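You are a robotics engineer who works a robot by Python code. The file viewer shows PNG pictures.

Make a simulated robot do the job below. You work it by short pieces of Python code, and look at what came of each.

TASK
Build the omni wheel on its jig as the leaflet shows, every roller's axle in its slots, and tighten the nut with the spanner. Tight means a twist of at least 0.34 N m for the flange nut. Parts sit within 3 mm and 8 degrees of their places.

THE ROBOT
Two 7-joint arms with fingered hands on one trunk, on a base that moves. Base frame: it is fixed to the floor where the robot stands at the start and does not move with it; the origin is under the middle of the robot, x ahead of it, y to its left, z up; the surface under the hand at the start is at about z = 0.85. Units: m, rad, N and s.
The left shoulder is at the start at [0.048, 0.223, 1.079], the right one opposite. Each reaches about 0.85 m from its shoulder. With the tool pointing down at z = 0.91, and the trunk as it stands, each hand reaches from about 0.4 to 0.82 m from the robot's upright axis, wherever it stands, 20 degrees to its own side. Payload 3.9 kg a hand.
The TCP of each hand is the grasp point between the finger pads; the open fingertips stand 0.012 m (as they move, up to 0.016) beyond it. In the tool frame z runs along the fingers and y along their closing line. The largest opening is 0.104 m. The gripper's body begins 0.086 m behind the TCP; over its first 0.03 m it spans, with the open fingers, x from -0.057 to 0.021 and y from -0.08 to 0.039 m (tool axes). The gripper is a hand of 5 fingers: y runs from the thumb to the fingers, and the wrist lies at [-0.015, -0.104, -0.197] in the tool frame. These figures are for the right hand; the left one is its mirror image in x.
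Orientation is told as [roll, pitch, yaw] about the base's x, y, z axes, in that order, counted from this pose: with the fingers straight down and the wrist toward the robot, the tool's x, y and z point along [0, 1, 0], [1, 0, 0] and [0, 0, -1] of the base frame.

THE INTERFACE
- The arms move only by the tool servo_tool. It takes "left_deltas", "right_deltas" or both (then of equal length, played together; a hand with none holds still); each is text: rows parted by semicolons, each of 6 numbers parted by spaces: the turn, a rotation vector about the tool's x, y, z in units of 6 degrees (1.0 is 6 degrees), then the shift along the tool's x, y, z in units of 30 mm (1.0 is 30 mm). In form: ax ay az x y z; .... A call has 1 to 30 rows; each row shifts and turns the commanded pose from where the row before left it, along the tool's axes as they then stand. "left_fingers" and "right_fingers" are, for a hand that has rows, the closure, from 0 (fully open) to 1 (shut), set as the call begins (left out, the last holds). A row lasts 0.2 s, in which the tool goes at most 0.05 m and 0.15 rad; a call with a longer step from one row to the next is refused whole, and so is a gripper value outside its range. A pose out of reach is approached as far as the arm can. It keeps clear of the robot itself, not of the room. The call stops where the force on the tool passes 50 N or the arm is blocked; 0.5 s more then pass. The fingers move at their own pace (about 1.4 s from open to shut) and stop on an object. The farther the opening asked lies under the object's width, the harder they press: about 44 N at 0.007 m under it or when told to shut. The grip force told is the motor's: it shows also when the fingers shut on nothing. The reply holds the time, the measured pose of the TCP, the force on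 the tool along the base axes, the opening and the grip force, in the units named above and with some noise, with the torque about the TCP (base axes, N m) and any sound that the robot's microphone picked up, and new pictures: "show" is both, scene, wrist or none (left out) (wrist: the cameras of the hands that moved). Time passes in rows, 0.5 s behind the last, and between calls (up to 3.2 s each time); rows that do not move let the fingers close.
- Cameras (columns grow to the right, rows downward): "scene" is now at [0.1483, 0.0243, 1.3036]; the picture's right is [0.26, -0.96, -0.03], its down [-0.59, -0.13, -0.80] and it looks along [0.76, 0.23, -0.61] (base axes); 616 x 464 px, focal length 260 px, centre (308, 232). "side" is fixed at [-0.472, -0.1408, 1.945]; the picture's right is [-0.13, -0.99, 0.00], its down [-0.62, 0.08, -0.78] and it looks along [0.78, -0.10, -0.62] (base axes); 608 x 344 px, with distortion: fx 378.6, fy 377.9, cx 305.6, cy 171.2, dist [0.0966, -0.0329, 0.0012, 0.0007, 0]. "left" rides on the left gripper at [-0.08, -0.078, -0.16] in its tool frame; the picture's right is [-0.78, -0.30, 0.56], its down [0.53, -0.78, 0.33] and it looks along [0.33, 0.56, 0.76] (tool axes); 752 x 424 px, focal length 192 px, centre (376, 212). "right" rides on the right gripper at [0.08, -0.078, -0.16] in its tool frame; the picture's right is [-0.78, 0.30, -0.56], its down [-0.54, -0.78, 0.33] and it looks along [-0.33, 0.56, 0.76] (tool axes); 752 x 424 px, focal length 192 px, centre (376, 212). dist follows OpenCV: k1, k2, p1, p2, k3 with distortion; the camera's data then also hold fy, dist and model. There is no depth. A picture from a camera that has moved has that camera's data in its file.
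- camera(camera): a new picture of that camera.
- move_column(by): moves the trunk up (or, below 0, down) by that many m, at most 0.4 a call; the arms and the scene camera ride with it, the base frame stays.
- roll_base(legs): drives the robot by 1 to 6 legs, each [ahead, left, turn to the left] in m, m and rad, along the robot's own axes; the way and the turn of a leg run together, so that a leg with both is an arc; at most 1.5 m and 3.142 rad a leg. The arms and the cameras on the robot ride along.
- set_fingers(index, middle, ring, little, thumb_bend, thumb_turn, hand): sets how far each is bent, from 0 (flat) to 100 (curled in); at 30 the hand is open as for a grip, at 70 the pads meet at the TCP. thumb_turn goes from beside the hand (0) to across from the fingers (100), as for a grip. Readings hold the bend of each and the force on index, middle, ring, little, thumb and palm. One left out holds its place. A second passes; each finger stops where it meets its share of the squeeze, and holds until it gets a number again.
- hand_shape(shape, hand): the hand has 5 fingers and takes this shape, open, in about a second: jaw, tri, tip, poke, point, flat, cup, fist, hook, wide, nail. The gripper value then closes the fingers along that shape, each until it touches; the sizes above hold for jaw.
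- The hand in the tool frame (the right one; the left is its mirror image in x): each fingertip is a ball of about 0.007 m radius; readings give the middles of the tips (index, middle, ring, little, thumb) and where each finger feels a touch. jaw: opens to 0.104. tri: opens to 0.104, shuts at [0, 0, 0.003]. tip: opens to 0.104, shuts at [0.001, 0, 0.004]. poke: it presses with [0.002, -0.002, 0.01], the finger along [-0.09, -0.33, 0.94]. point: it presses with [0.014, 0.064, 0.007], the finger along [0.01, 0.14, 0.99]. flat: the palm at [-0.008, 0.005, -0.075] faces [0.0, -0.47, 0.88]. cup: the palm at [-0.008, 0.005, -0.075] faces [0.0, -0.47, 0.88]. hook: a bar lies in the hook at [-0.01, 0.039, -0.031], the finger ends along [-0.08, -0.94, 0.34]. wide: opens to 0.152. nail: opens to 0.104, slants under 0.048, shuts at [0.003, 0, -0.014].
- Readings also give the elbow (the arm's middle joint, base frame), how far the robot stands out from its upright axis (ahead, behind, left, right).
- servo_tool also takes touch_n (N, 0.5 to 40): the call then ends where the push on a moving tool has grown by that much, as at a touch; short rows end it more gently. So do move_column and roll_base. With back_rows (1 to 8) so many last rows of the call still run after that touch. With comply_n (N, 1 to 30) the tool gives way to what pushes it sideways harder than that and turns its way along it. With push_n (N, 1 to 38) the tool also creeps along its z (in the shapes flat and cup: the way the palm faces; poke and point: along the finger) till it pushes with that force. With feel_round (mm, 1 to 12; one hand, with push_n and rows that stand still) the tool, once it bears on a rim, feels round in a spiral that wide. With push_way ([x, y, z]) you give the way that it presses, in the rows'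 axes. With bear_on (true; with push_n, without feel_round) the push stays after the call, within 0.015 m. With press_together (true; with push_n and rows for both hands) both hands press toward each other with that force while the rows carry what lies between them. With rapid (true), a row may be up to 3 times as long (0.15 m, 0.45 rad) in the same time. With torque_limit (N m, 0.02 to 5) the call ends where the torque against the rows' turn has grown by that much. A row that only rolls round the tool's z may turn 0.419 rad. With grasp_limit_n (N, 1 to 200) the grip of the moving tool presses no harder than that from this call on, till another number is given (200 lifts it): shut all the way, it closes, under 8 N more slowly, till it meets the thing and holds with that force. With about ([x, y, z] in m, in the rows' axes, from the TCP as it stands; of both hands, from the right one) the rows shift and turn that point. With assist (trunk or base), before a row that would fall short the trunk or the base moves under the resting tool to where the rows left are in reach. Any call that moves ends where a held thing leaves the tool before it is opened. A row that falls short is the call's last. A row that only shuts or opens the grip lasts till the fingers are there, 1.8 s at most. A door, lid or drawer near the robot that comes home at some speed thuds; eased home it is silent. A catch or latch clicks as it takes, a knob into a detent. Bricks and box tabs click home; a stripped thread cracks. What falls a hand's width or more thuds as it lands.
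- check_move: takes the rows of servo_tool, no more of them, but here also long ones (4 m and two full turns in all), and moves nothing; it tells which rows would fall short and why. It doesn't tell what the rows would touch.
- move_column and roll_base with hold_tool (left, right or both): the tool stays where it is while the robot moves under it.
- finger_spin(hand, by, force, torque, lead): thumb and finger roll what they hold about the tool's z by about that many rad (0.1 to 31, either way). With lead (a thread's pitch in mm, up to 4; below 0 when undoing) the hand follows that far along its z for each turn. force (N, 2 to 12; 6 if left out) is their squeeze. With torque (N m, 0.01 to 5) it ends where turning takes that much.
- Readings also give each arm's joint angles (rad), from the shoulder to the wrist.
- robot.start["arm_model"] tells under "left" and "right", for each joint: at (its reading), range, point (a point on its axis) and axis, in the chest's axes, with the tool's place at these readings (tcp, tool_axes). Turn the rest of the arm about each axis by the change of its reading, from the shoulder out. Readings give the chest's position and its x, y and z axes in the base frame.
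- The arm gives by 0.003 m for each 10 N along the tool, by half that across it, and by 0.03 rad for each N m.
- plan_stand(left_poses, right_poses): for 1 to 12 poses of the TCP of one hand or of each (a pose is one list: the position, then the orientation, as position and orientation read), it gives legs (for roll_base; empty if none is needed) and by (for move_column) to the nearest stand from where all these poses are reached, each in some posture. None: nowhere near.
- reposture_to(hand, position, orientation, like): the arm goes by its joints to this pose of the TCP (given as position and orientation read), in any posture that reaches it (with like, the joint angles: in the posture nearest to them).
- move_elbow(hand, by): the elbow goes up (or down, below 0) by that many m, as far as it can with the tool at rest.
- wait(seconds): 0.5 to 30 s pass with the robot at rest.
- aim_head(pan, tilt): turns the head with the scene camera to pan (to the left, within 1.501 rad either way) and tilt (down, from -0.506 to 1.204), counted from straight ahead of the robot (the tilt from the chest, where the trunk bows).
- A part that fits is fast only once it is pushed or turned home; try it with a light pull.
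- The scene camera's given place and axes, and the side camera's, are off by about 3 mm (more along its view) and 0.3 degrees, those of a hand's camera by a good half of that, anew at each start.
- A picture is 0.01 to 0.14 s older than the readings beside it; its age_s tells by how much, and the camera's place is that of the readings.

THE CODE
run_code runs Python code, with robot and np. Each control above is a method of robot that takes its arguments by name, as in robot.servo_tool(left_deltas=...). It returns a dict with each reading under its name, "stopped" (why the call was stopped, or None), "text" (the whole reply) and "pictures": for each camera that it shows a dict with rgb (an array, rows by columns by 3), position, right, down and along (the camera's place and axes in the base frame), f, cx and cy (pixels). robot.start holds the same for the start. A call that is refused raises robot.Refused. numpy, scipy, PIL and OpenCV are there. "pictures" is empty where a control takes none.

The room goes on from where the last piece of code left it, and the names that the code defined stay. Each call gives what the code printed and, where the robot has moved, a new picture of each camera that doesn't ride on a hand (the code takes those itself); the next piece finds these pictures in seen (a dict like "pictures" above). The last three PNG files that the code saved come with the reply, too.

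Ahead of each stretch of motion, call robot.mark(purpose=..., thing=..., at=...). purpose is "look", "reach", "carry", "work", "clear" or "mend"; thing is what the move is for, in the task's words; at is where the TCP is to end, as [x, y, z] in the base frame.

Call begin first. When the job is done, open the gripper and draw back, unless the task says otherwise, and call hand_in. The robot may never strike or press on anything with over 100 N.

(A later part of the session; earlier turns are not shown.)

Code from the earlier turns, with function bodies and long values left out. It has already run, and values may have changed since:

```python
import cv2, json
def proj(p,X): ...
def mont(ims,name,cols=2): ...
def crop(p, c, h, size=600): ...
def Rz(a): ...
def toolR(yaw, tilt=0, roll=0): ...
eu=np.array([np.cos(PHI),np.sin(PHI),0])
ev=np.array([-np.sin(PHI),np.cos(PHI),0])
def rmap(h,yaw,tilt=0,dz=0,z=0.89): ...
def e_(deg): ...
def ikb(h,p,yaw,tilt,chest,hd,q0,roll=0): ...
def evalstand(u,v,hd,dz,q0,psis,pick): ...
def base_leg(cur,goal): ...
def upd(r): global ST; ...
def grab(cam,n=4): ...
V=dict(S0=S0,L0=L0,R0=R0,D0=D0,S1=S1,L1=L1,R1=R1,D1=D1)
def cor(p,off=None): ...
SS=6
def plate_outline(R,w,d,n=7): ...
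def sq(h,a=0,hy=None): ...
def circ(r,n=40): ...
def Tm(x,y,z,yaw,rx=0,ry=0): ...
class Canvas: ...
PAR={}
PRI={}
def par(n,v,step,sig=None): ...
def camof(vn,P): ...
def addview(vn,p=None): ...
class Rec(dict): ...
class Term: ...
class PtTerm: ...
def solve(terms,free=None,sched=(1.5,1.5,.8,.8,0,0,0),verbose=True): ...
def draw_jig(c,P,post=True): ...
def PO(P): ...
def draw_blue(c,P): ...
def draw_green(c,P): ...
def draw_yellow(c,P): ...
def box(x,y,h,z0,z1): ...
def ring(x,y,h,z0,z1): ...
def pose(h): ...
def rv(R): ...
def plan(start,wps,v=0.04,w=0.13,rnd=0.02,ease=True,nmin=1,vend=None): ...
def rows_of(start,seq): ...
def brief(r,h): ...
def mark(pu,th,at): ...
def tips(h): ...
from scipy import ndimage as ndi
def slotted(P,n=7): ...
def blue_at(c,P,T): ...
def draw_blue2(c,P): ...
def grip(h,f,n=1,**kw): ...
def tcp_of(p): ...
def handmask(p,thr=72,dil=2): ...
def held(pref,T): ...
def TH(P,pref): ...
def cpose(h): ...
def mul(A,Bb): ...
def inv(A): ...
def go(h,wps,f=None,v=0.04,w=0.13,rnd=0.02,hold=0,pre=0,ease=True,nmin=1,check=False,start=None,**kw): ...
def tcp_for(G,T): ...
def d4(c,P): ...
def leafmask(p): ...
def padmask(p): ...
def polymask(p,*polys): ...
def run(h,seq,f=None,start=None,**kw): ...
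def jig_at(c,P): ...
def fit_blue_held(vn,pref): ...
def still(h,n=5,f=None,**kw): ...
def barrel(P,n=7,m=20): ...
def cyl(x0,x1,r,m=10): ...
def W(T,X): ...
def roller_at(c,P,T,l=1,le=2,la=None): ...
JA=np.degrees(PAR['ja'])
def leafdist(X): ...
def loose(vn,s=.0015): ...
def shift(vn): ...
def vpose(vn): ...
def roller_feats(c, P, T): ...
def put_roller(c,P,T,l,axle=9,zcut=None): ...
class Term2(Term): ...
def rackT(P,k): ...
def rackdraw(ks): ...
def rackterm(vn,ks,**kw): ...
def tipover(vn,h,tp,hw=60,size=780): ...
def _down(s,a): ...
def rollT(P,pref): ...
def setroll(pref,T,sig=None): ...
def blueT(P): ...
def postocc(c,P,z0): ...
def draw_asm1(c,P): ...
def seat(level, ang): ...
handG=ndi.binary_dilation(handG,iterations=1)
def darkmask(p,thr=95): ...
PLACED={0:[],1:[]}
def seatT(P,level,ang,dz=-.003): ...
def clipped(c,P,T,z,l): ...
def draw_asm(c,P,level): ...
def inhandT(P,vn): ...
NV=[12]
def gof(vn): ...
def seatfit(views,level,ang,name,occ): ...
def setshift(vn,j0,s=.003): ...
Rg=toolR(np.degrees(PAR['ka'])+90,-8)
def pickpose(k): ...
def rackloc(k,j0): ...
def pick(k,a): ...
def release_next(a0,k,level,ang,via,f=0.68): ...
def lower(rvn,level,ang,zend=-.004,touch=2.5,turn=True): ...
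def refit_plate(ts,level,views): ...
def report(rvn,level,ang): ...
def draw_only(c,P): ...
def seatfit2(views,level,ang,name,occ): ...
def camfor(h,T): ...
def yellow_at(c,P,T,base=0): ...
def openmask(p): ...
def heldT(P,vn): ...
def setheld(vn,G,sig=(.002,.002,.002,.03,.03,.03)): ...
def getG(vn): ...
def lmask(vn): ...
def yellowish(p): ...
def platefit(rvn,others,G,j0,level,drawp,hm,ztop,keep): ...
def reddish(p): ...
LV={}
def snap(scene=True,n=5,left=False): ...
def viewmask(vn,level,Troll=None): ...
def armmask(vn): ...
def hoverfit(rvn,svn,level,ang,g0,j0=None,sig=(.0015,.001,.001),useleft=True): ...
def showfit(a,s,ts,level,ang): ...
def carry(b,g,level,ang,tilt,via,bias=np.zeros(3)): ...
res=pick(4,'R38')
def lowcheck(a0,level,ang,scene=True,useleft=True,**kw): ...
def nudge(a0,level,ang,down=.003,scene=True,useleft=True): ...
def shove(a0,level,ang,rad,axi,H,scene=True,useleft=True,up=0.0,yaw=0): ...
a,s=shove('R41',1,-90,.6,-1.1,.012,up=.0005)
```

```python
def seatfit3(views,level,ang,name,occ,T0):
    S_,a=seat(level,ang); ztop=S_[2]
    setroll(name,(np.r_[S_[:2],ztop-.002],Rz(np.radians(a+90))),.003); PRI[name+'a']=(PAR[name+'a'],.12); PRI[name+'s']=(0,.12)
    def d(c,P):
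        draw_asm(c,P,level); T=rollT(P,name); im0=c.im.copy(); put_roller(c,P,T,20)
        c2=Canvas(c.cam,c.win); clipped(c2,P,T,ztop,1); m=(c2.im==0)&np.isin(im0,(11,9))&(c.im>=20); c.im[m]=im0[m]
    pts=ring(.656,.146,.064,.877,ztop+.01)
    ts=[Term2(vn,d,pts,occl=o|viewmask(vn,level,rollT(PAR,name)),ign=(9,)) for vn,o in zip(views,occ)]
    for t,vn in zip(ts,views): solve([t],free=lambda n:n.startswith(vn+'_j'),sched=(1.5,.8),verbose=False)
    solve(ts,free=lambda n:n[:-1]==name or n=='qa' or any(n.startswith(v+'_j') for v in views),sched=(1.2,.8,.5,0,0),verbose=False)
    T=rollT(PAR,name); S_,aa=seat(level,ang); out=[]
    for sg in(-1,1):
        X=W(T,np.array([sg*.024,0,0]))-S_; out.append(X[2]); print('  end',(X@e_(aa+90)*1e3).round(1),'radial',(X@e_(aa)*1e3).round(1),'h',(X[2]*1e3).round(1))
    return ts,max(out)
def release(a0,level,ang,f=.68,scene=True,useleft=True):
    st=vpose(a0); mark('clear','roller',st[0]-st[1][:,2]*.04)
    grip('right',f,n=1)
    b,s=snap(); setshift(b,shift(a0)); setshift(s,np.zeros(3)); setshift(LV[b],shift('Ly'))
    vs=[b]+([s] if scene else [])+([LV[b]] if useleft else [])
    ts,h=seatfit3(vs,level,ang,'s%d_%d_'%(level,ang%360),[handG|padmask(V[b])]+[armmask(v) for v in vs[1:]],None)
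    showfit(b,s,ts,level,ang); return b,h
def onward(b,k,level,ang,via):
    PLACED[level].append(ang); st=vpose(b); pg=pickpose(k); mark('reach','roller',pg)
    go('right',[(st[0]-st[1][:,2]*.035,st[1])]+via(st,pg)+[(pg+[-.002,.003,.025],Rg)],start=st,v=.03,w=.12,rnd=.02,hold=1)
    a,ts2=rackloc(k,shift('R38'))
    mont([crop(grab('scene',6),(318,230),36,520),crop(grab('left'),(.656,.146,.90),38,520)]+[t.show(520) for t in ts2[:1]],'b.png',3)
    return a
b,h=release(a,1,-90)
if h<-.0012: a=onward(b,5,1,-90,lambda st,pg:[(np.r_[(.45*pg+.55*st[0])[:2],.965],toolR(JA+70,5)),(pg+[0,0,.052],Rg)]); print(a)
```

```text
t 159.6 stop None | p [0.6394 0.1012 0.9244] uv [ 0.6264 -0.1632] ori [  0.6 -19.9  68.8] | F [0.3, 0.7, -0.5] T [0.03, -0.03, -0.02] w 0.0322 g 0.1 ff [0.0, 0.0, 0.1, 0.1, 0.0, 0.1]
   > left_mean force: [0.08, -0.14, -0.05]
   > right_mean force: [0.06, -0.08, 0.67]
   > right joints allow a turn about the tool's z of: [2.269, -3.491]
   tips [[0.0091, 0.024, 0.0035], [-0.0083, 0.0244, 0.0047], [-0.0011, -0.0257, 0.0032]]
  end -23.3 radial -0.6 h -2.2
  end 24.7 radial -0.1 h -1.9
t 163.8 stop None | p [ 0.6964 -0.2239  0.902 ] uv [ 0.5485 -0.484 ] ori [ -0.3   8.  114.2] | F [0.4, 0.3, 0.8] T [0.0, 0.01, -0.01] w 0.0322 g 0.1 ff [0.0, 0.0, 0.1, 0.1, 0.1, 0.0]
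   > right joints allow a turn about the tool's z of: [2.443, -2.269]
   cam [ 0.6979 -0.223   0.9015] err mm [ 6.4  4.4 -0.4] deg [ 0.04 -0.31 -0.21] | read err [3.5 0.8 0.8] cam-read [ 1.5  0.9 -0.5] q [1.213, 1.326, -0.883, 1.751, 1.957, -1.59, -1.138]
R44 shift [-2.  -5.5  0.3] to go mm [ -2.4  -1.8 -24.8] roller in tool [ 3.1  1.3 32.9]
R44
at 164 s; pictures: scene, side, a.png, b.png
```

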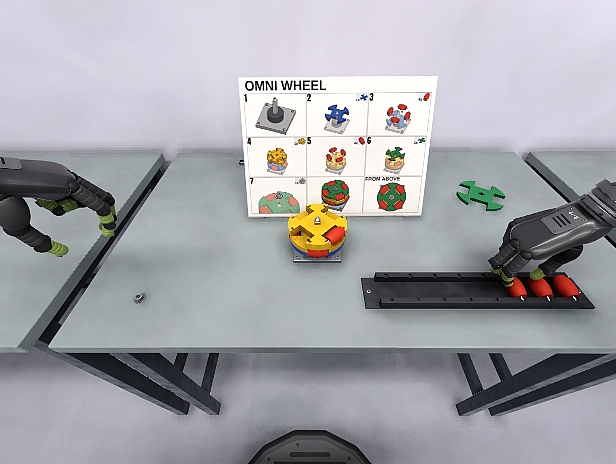

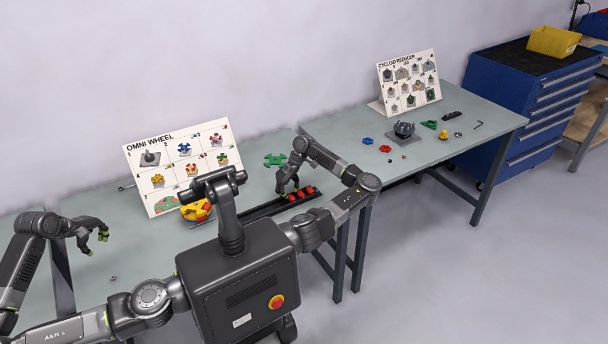

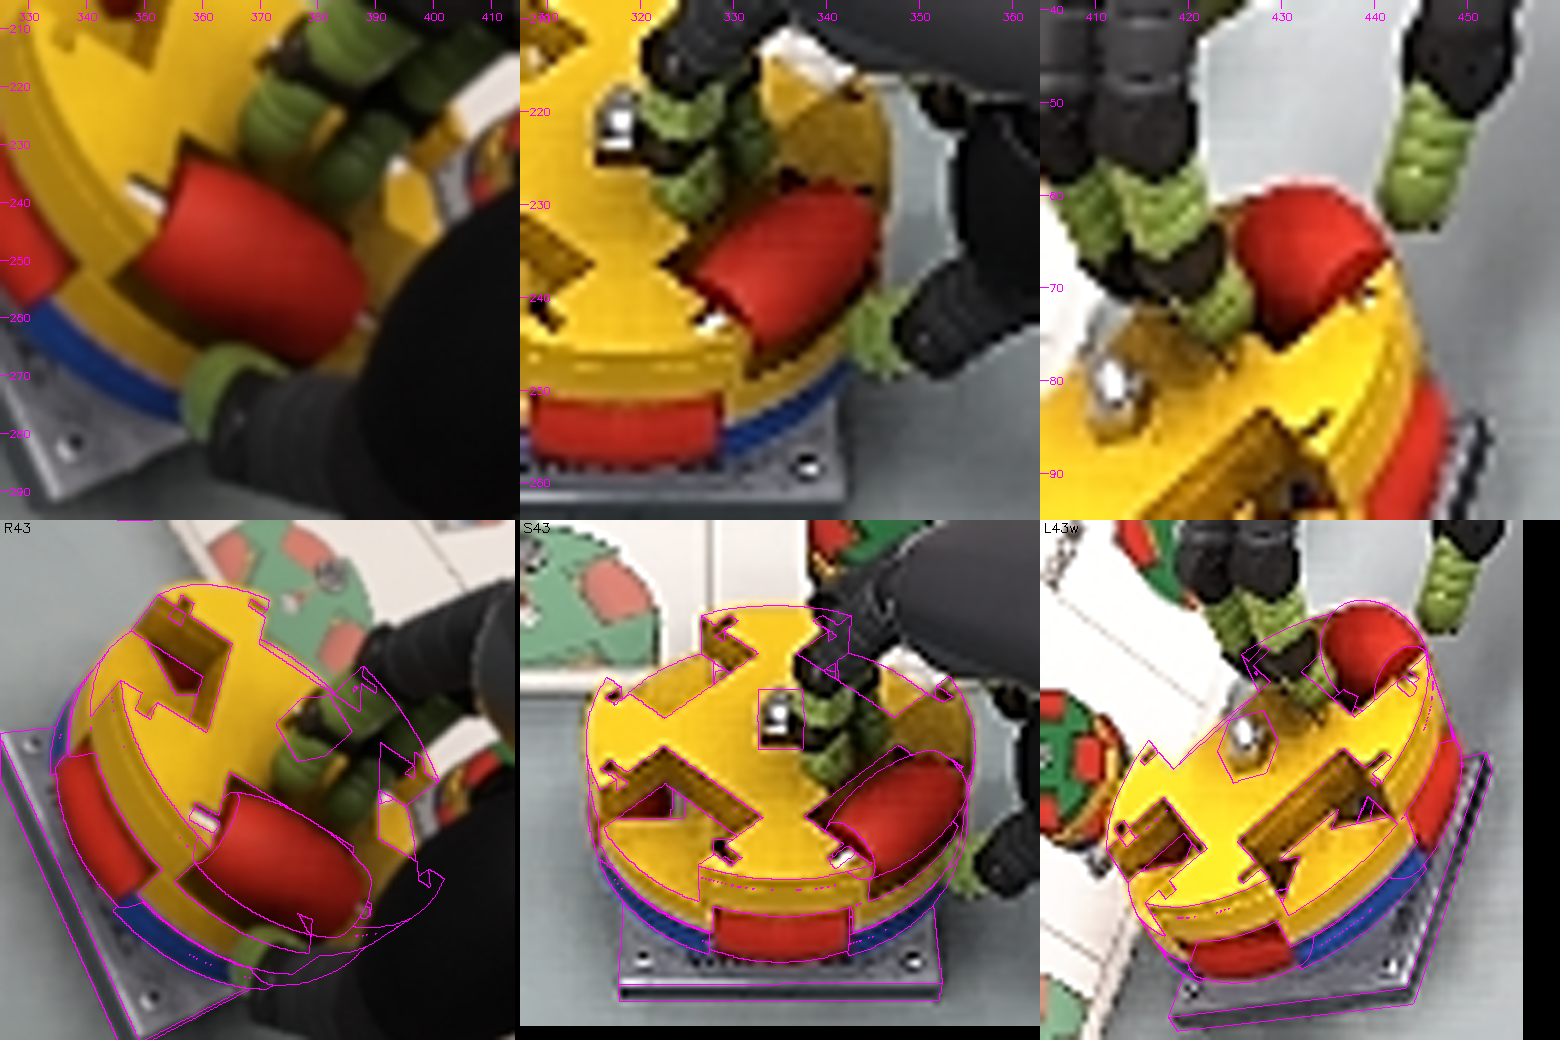

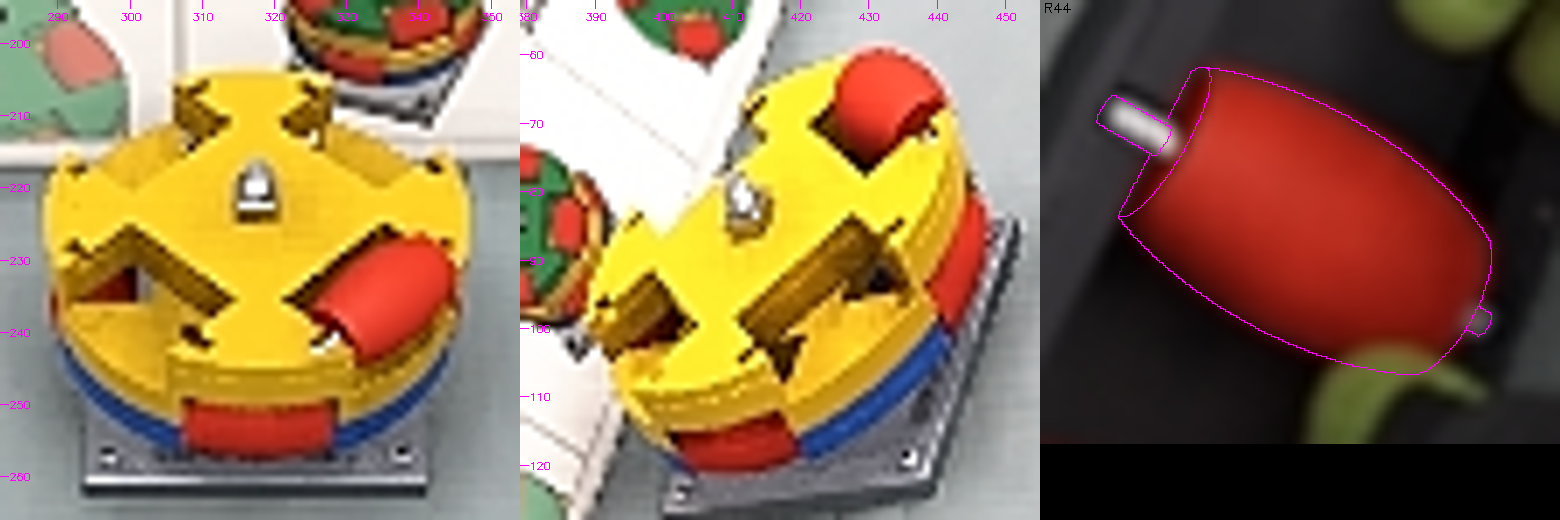

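```python
res=pick(5,'R44')
if res:
    b,g=res
    a,s=carry(b,g,1,90,-18,lambda hov,Rt,st:[(np.r_[(0.6*hov+0.4*st[0])[:2],0.985]-.01*eu,toolR(JA+58,-12)),(np.r_[hov[:2],0.98]-.005*ev,Rt)],bias=np.array([0,-.003,.001]))
    ts,T=hoverfit(a,s,1,90,g,shift('R37')); showfit(a,s,ts,1,90); print(a,s)
```

```text
t 165.5 stop None | p [ 0.6925 -0.2259  0.8778] uv [ 0.5441 -0.4842] ori [ -0.3   8.  114.2] | F [0.0, 0.5, 0.2] T [0.04, 0.0, -0.01] w 0.0322 g 0.1 ff [0.0, 0.0, 0.0, 0.1, 0.1, 0.0]
   > right joints allow a turn about the tool's z of: [2.443, -2.269]
   cam [ 0.6947 -0.225   0.879 ] err mm [1.2 5.3 2.1] deg [-0.04 -0.37 -0.24] | read err [-1.5 -0.2  0.6] cam-read [2.2 0.9 1.2] q [1.155, 1.347, -0.901, 1.768, 1.948, -1.525, -1.171]
t 166.7 stop None | p [ 0.6926 -0.2255  0.8781] uv [ 0.5444 -0.4839] ori [ -0.3   8.  114.2] | F [0.1, 0.6, 1.3] T [0.0, 0.03, -0.01] w 0.0163 g 8.8 ff [5.0, 2.3, 0.0, 0.0, 7.3, 0.1]
   > left_mean force: [0.11, -0.09, -0.09]
   > right_mean force: [0.06, 0.22, 0.26]
   > right_touch: [[0.009, 0.0103, 0.0049], [-0.0071, 0.0092, 0.0044], -, -, [0.0002, -0.0153, 0.0053]]
   > right joints allow a turn about the tool's z of: [2.443, -2.269]
   tips [[0.009, 0.0135, 0.0057], [-0.008, 0.0146, 0.0041], [-0.0001, -0.021, 0.003]]
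R45 shift [-2.1 -5.7 -0.7] roller in tool [-0.7 -1.7  9.9]
t 171.6 stop None | p [0.671  0.1969 0.9446] uv [ 0.6937 -0.0882] ori [ 0.5 18.  70.4] | F [0.1, 0.7, -0.3] T [0.04, 0.0, -0.01] w 0.0169 g 8.9 ff [6.1, 3.1, 0.0, 0.0, 8.9, 0.0]
   > right_touch: [[0.0089, 0.0099, 0.0044], [-0.0081, 0.0101, 0.004], -, -, [-0.0001, -0.0135, 0.0041]]
   > right joints allow a turn about the tool's z of: [1.745, -1.047]
   cam [0.6724 0.1965 0.946 ] err mm [-1.2  3.7 -0.1] deg [0.13 0.26 0.41] | read err [-2.5 -0.6 -1.1] cam-read [ 1.4 -0.4  1.4] q [1.679, 0.164, -1.227, 1.225, 1.358, -1.553, 0.225]
R46a -0.0130(27.8); R46s 0.0064(31.3); R46x -0.0012(0.5); R46y -0.0022(0.5); R46z 0.0095(0.7); qa -0.3621(1.9)
shift [-2.   0.3 -0.8] offset mm radial 0.4 axial 3.0 height 19.3 | yaw 1.3 slope 0.9 deg
R46 S46
at 172 s; pictures: scene, side, a.png
```

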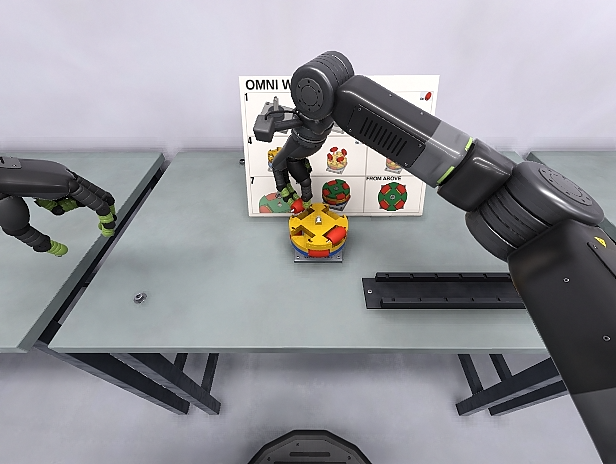

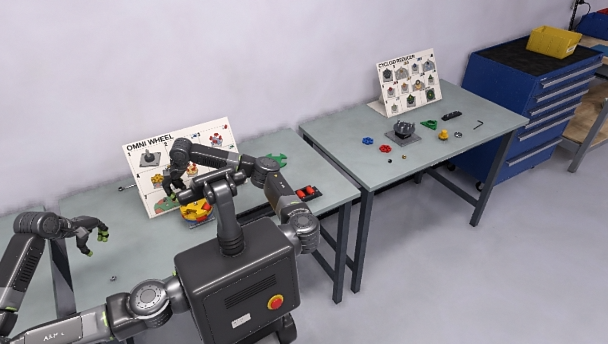

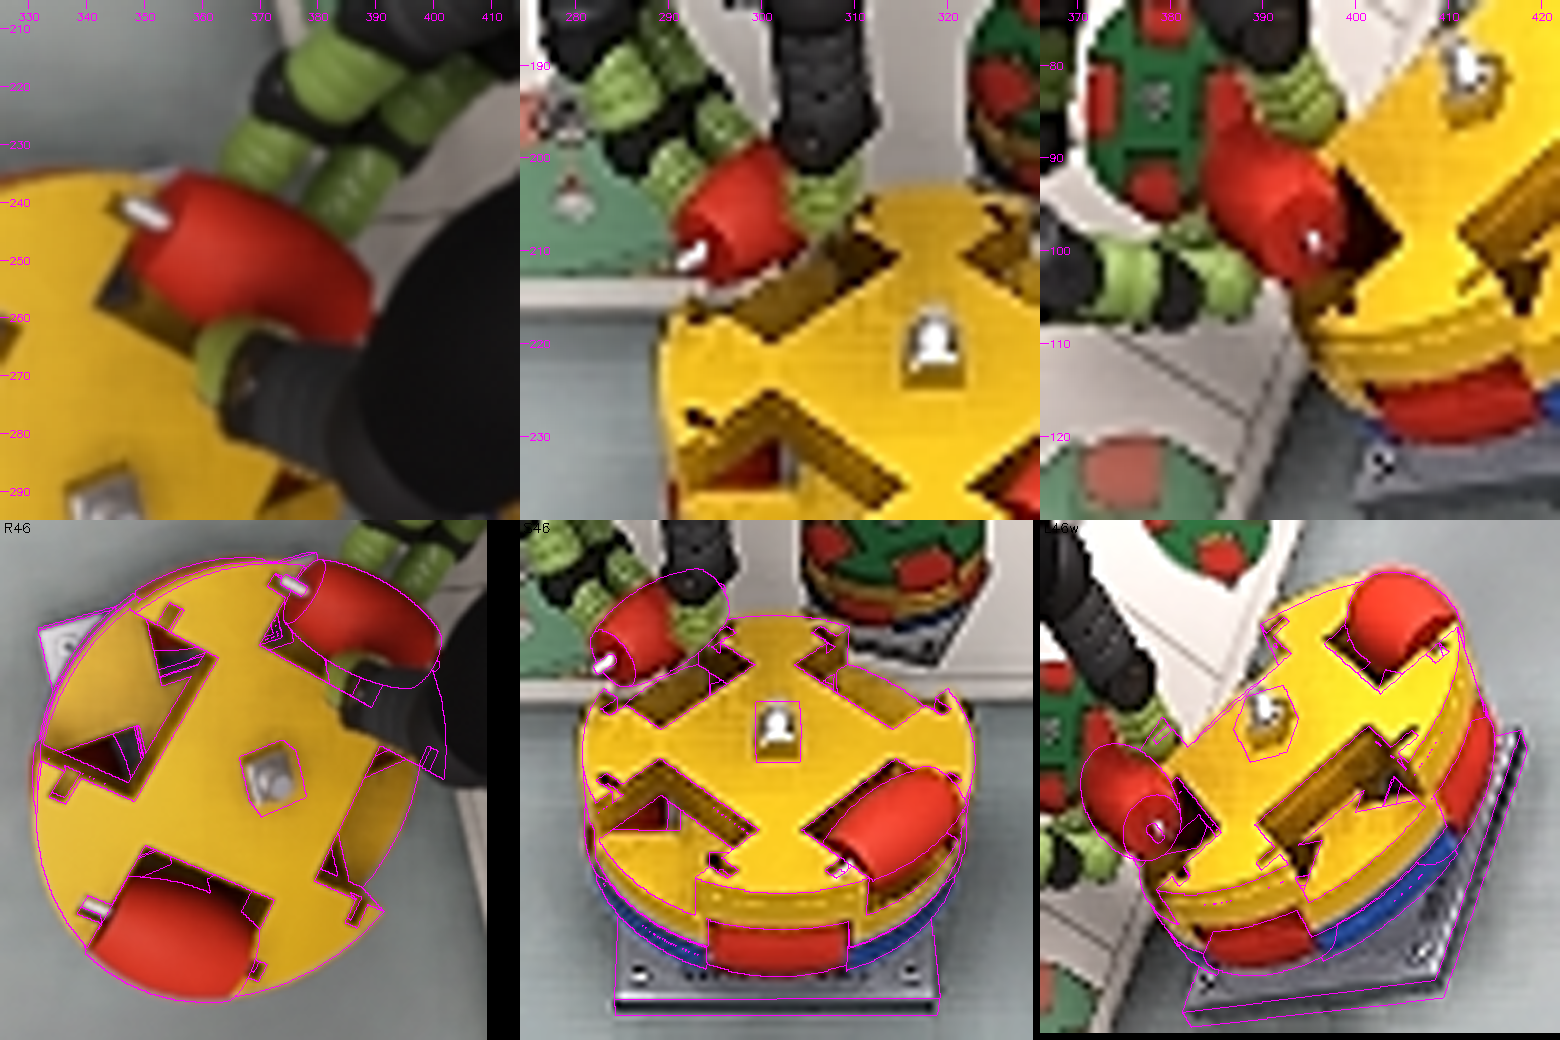

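```python
a,s=lowcheck('R46',1,90)
```

```text
t 173.5 stop stopped in row 7 (right hand): the force on the tool changed by as much as was asked; the commanded pose now lies on the row's line, as far along as the tool got | p [0.6727 0.1954 0.9321] uv [ 0.6947 -0.0903] ori [-0.3 18.  69.1] | F [0.9, -1.0, 1.6] T [-0.04, 0.03, 0.01] w 0.0169 g 8.8 ff [6.7, 2.4, 0.1, 0.0, 10.2, 0.0]
   > right_touch: [[0.0093, 0.0096, 0.0043], [-0.0084, 0.0101, 0.0039], -, -, [0.0014, -0.0138, 0.0039]]
   > right joints allow a turn about the tool's z of: [1.745, -1.047]
   > stopped in row 7 (right hand): the force on the tool changed by as much as was asked; the commanded pose now lies on the row's line, as far along as the tool got
   cam [0.6741 0.1959 0.9341] err mm [ 1.   0.6 12.1] deg [-0.04  0.08 -0.06] | cam-read [1.4 0.5 2. ] chest [0.1819, -0.0454, 1.083]
R47a -0.0209(27.0); R47s 0.0342(28.3); R47x -0.0014(0.3); R47y -0.0021(0.4); R47z 0.0094(0.5); qa -0.3566(1.9)
shift [-1.7 -0.4 -0.2] offset mm radial 0.1 axial 0.3 height 8.0 | yaw -0.1 slope 2.0 deg
at 173 s; pictures: scene, side, a.png
```

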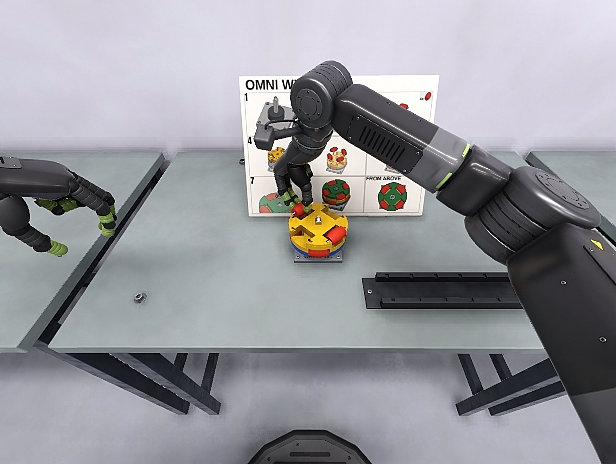

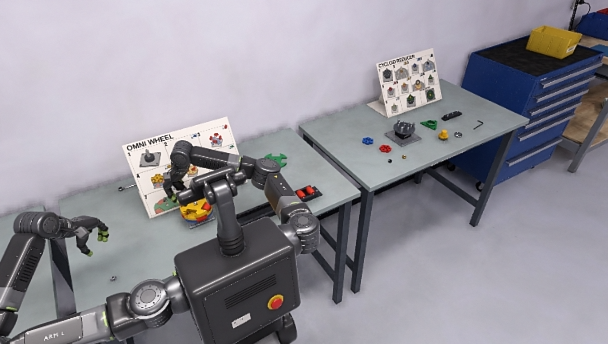

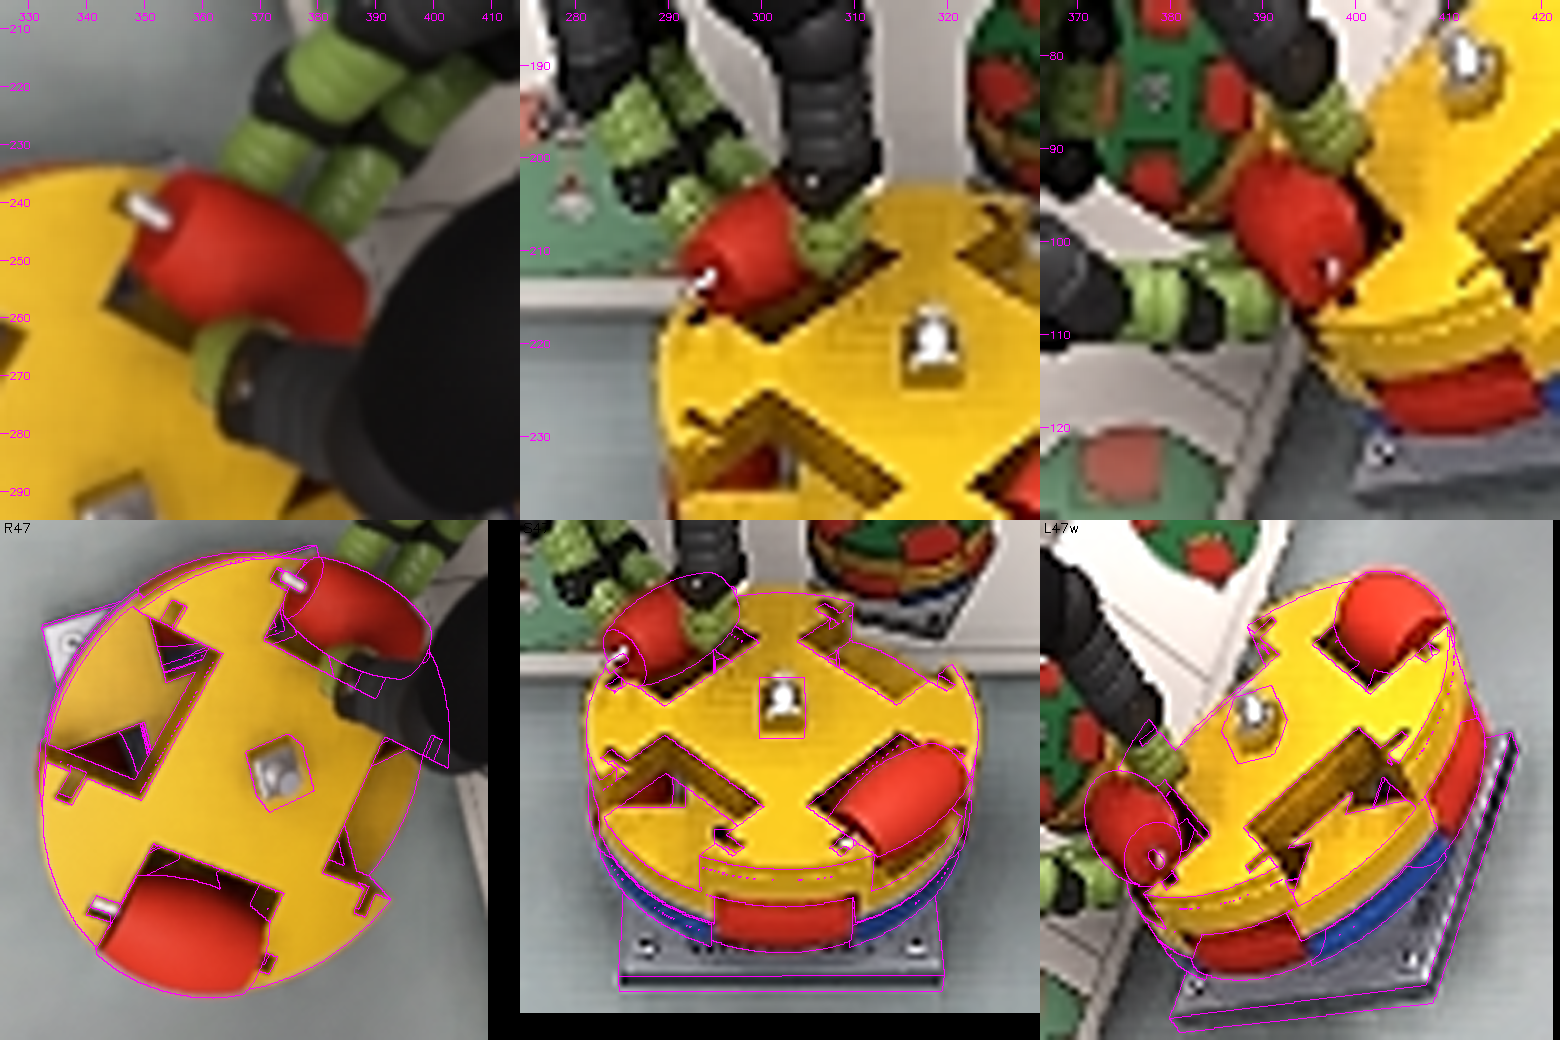

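```python
a,s=shove(a,1,90,0,-1.0,.0125,up=.0005)
```

```text
t 175.2 stop stopped in row 6 (right hand): the force on the tool changed by as much as was asked; the commanded pose now lies on the row's line, as far along as the tool got | p [0.6736 0.1946 0.9302] uv [ 0.6952 -0.0914] ori [-0.2 18.  69.1] | F [0.4, -0.4, 2.8] T [0.0, 0.03, 0.0] w 0.0169 g 9.2 ff [6.7, 2.7, 0.0, 0.0, 9.9, 0.0]
   > right_touch: [[0.0085, 0.0103, 0.0049], [-0.0086, 0.0102, 0.0058], -, -, [0.001, -0.0142, 0.0039]]
   > right joints allow a turn about the tool's z of: [1.745, -1.047]
   > stopped in row 6 (right hand): the force on the tool changed by as much as was asked; the commanded pose now lies on the row's line, as far along as the tool got
   cam [0.6733 0.1935 0.9321] err mm [-0.1 -1.7 11.8] deg [-0.13  0.07  0.01] | cam-read [-0.3 -1.1  1.9] chest [0.1819, -0.0453, 1.083]
R48a -0.0198(27.7); R48s 0.0472(31.7); R48x -0.0015(0.4); R48y -0.0020(0.4); R48z 0.0092(0.5); qa -0.3488(1.8)
shift [-0.2  1.2 -0.2] offset mm radial -0.3 axial -1.0 height 6.1 | yaw -0.8 slope 2.7 deg
at 175 s; pictures: scene, side, a.png
```

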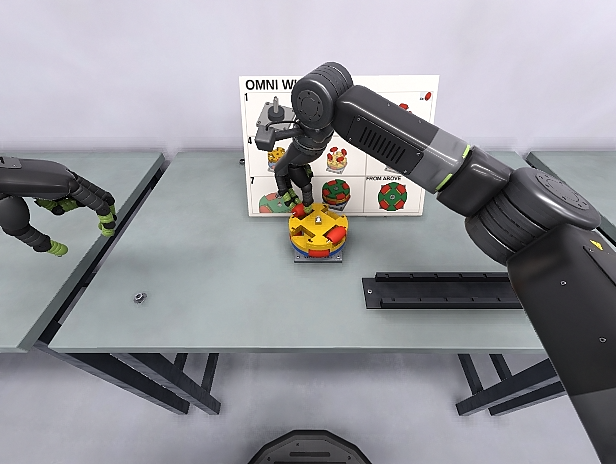

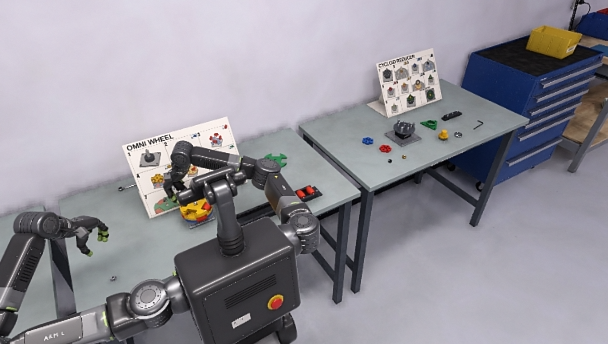

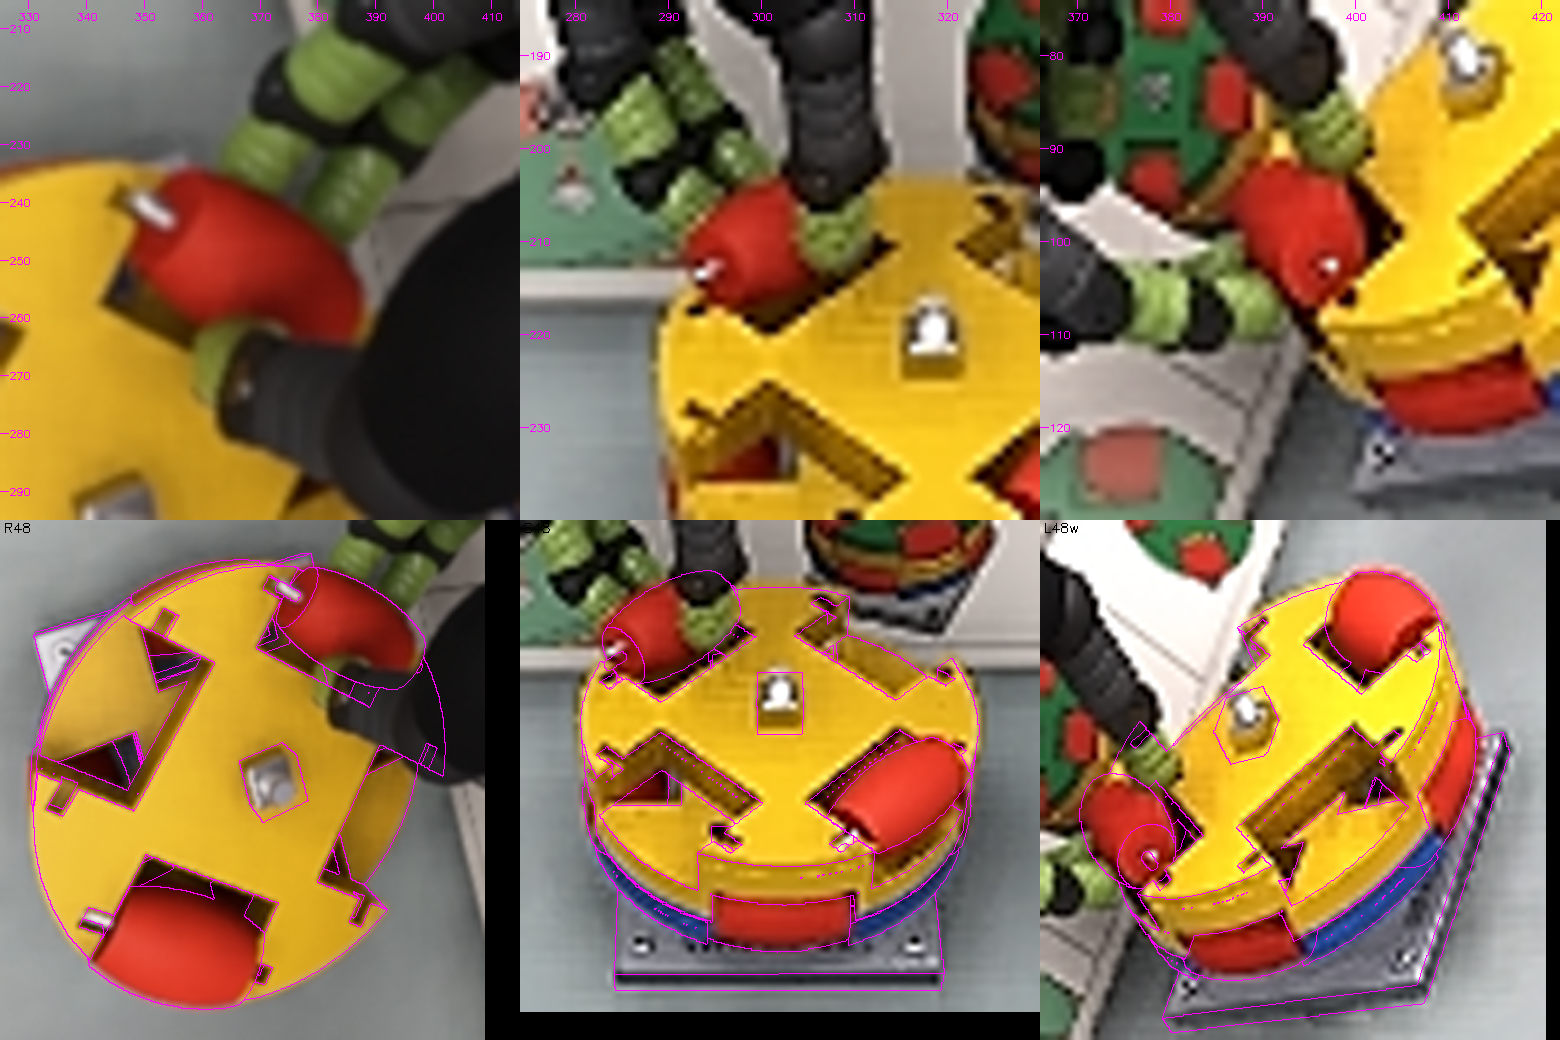

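```python
addview('R48',grab('right',10))
def over(vn,c,hw,polys,size=780):
    p=camof(vn,PAR); cc=proj(p,c); im=crop(p,cc,hw,size); s=size/2/hw; o=np.round(cc-hw)
    for X,col in polys:
        u=((proj(p,X)-o)*s).astype(np.int32); cv2.polylines(im,[u],True,col,1,cv2.LINE_AA)
    return im
T=inhandT(PAR,'R48'); Q=Tm(PAR['qx'],PAR['qy'],PAR['qz']+PAR['yt'],PAR['qa']); so=slotted(PAR)
pl=[(W(Q,np.c_[so,np.zeros(len(so))]),(0,255,255))]+[(W(T,np.c_[np.full(40,sg*PAR['hl']),circ(PAR['r1'])]),(255,255,255)) for sg in(1,-1)]
S_=seat(1,90)[0]+[0,0,.004]
mont([over('R48',S_,28,[]),over('R48',S_,28,pl),over('L48w',S_,16,[]),over('L48w',S_,16,pl)],'a.png')
mont([over('R46',S_,28,[]),over('R47',S_,28,[]),over('S48',S_,16,[]),over('S48',S_,16,pl)],'b.png')
```

```text
at 175 s; pictures: a.png, b.png
```

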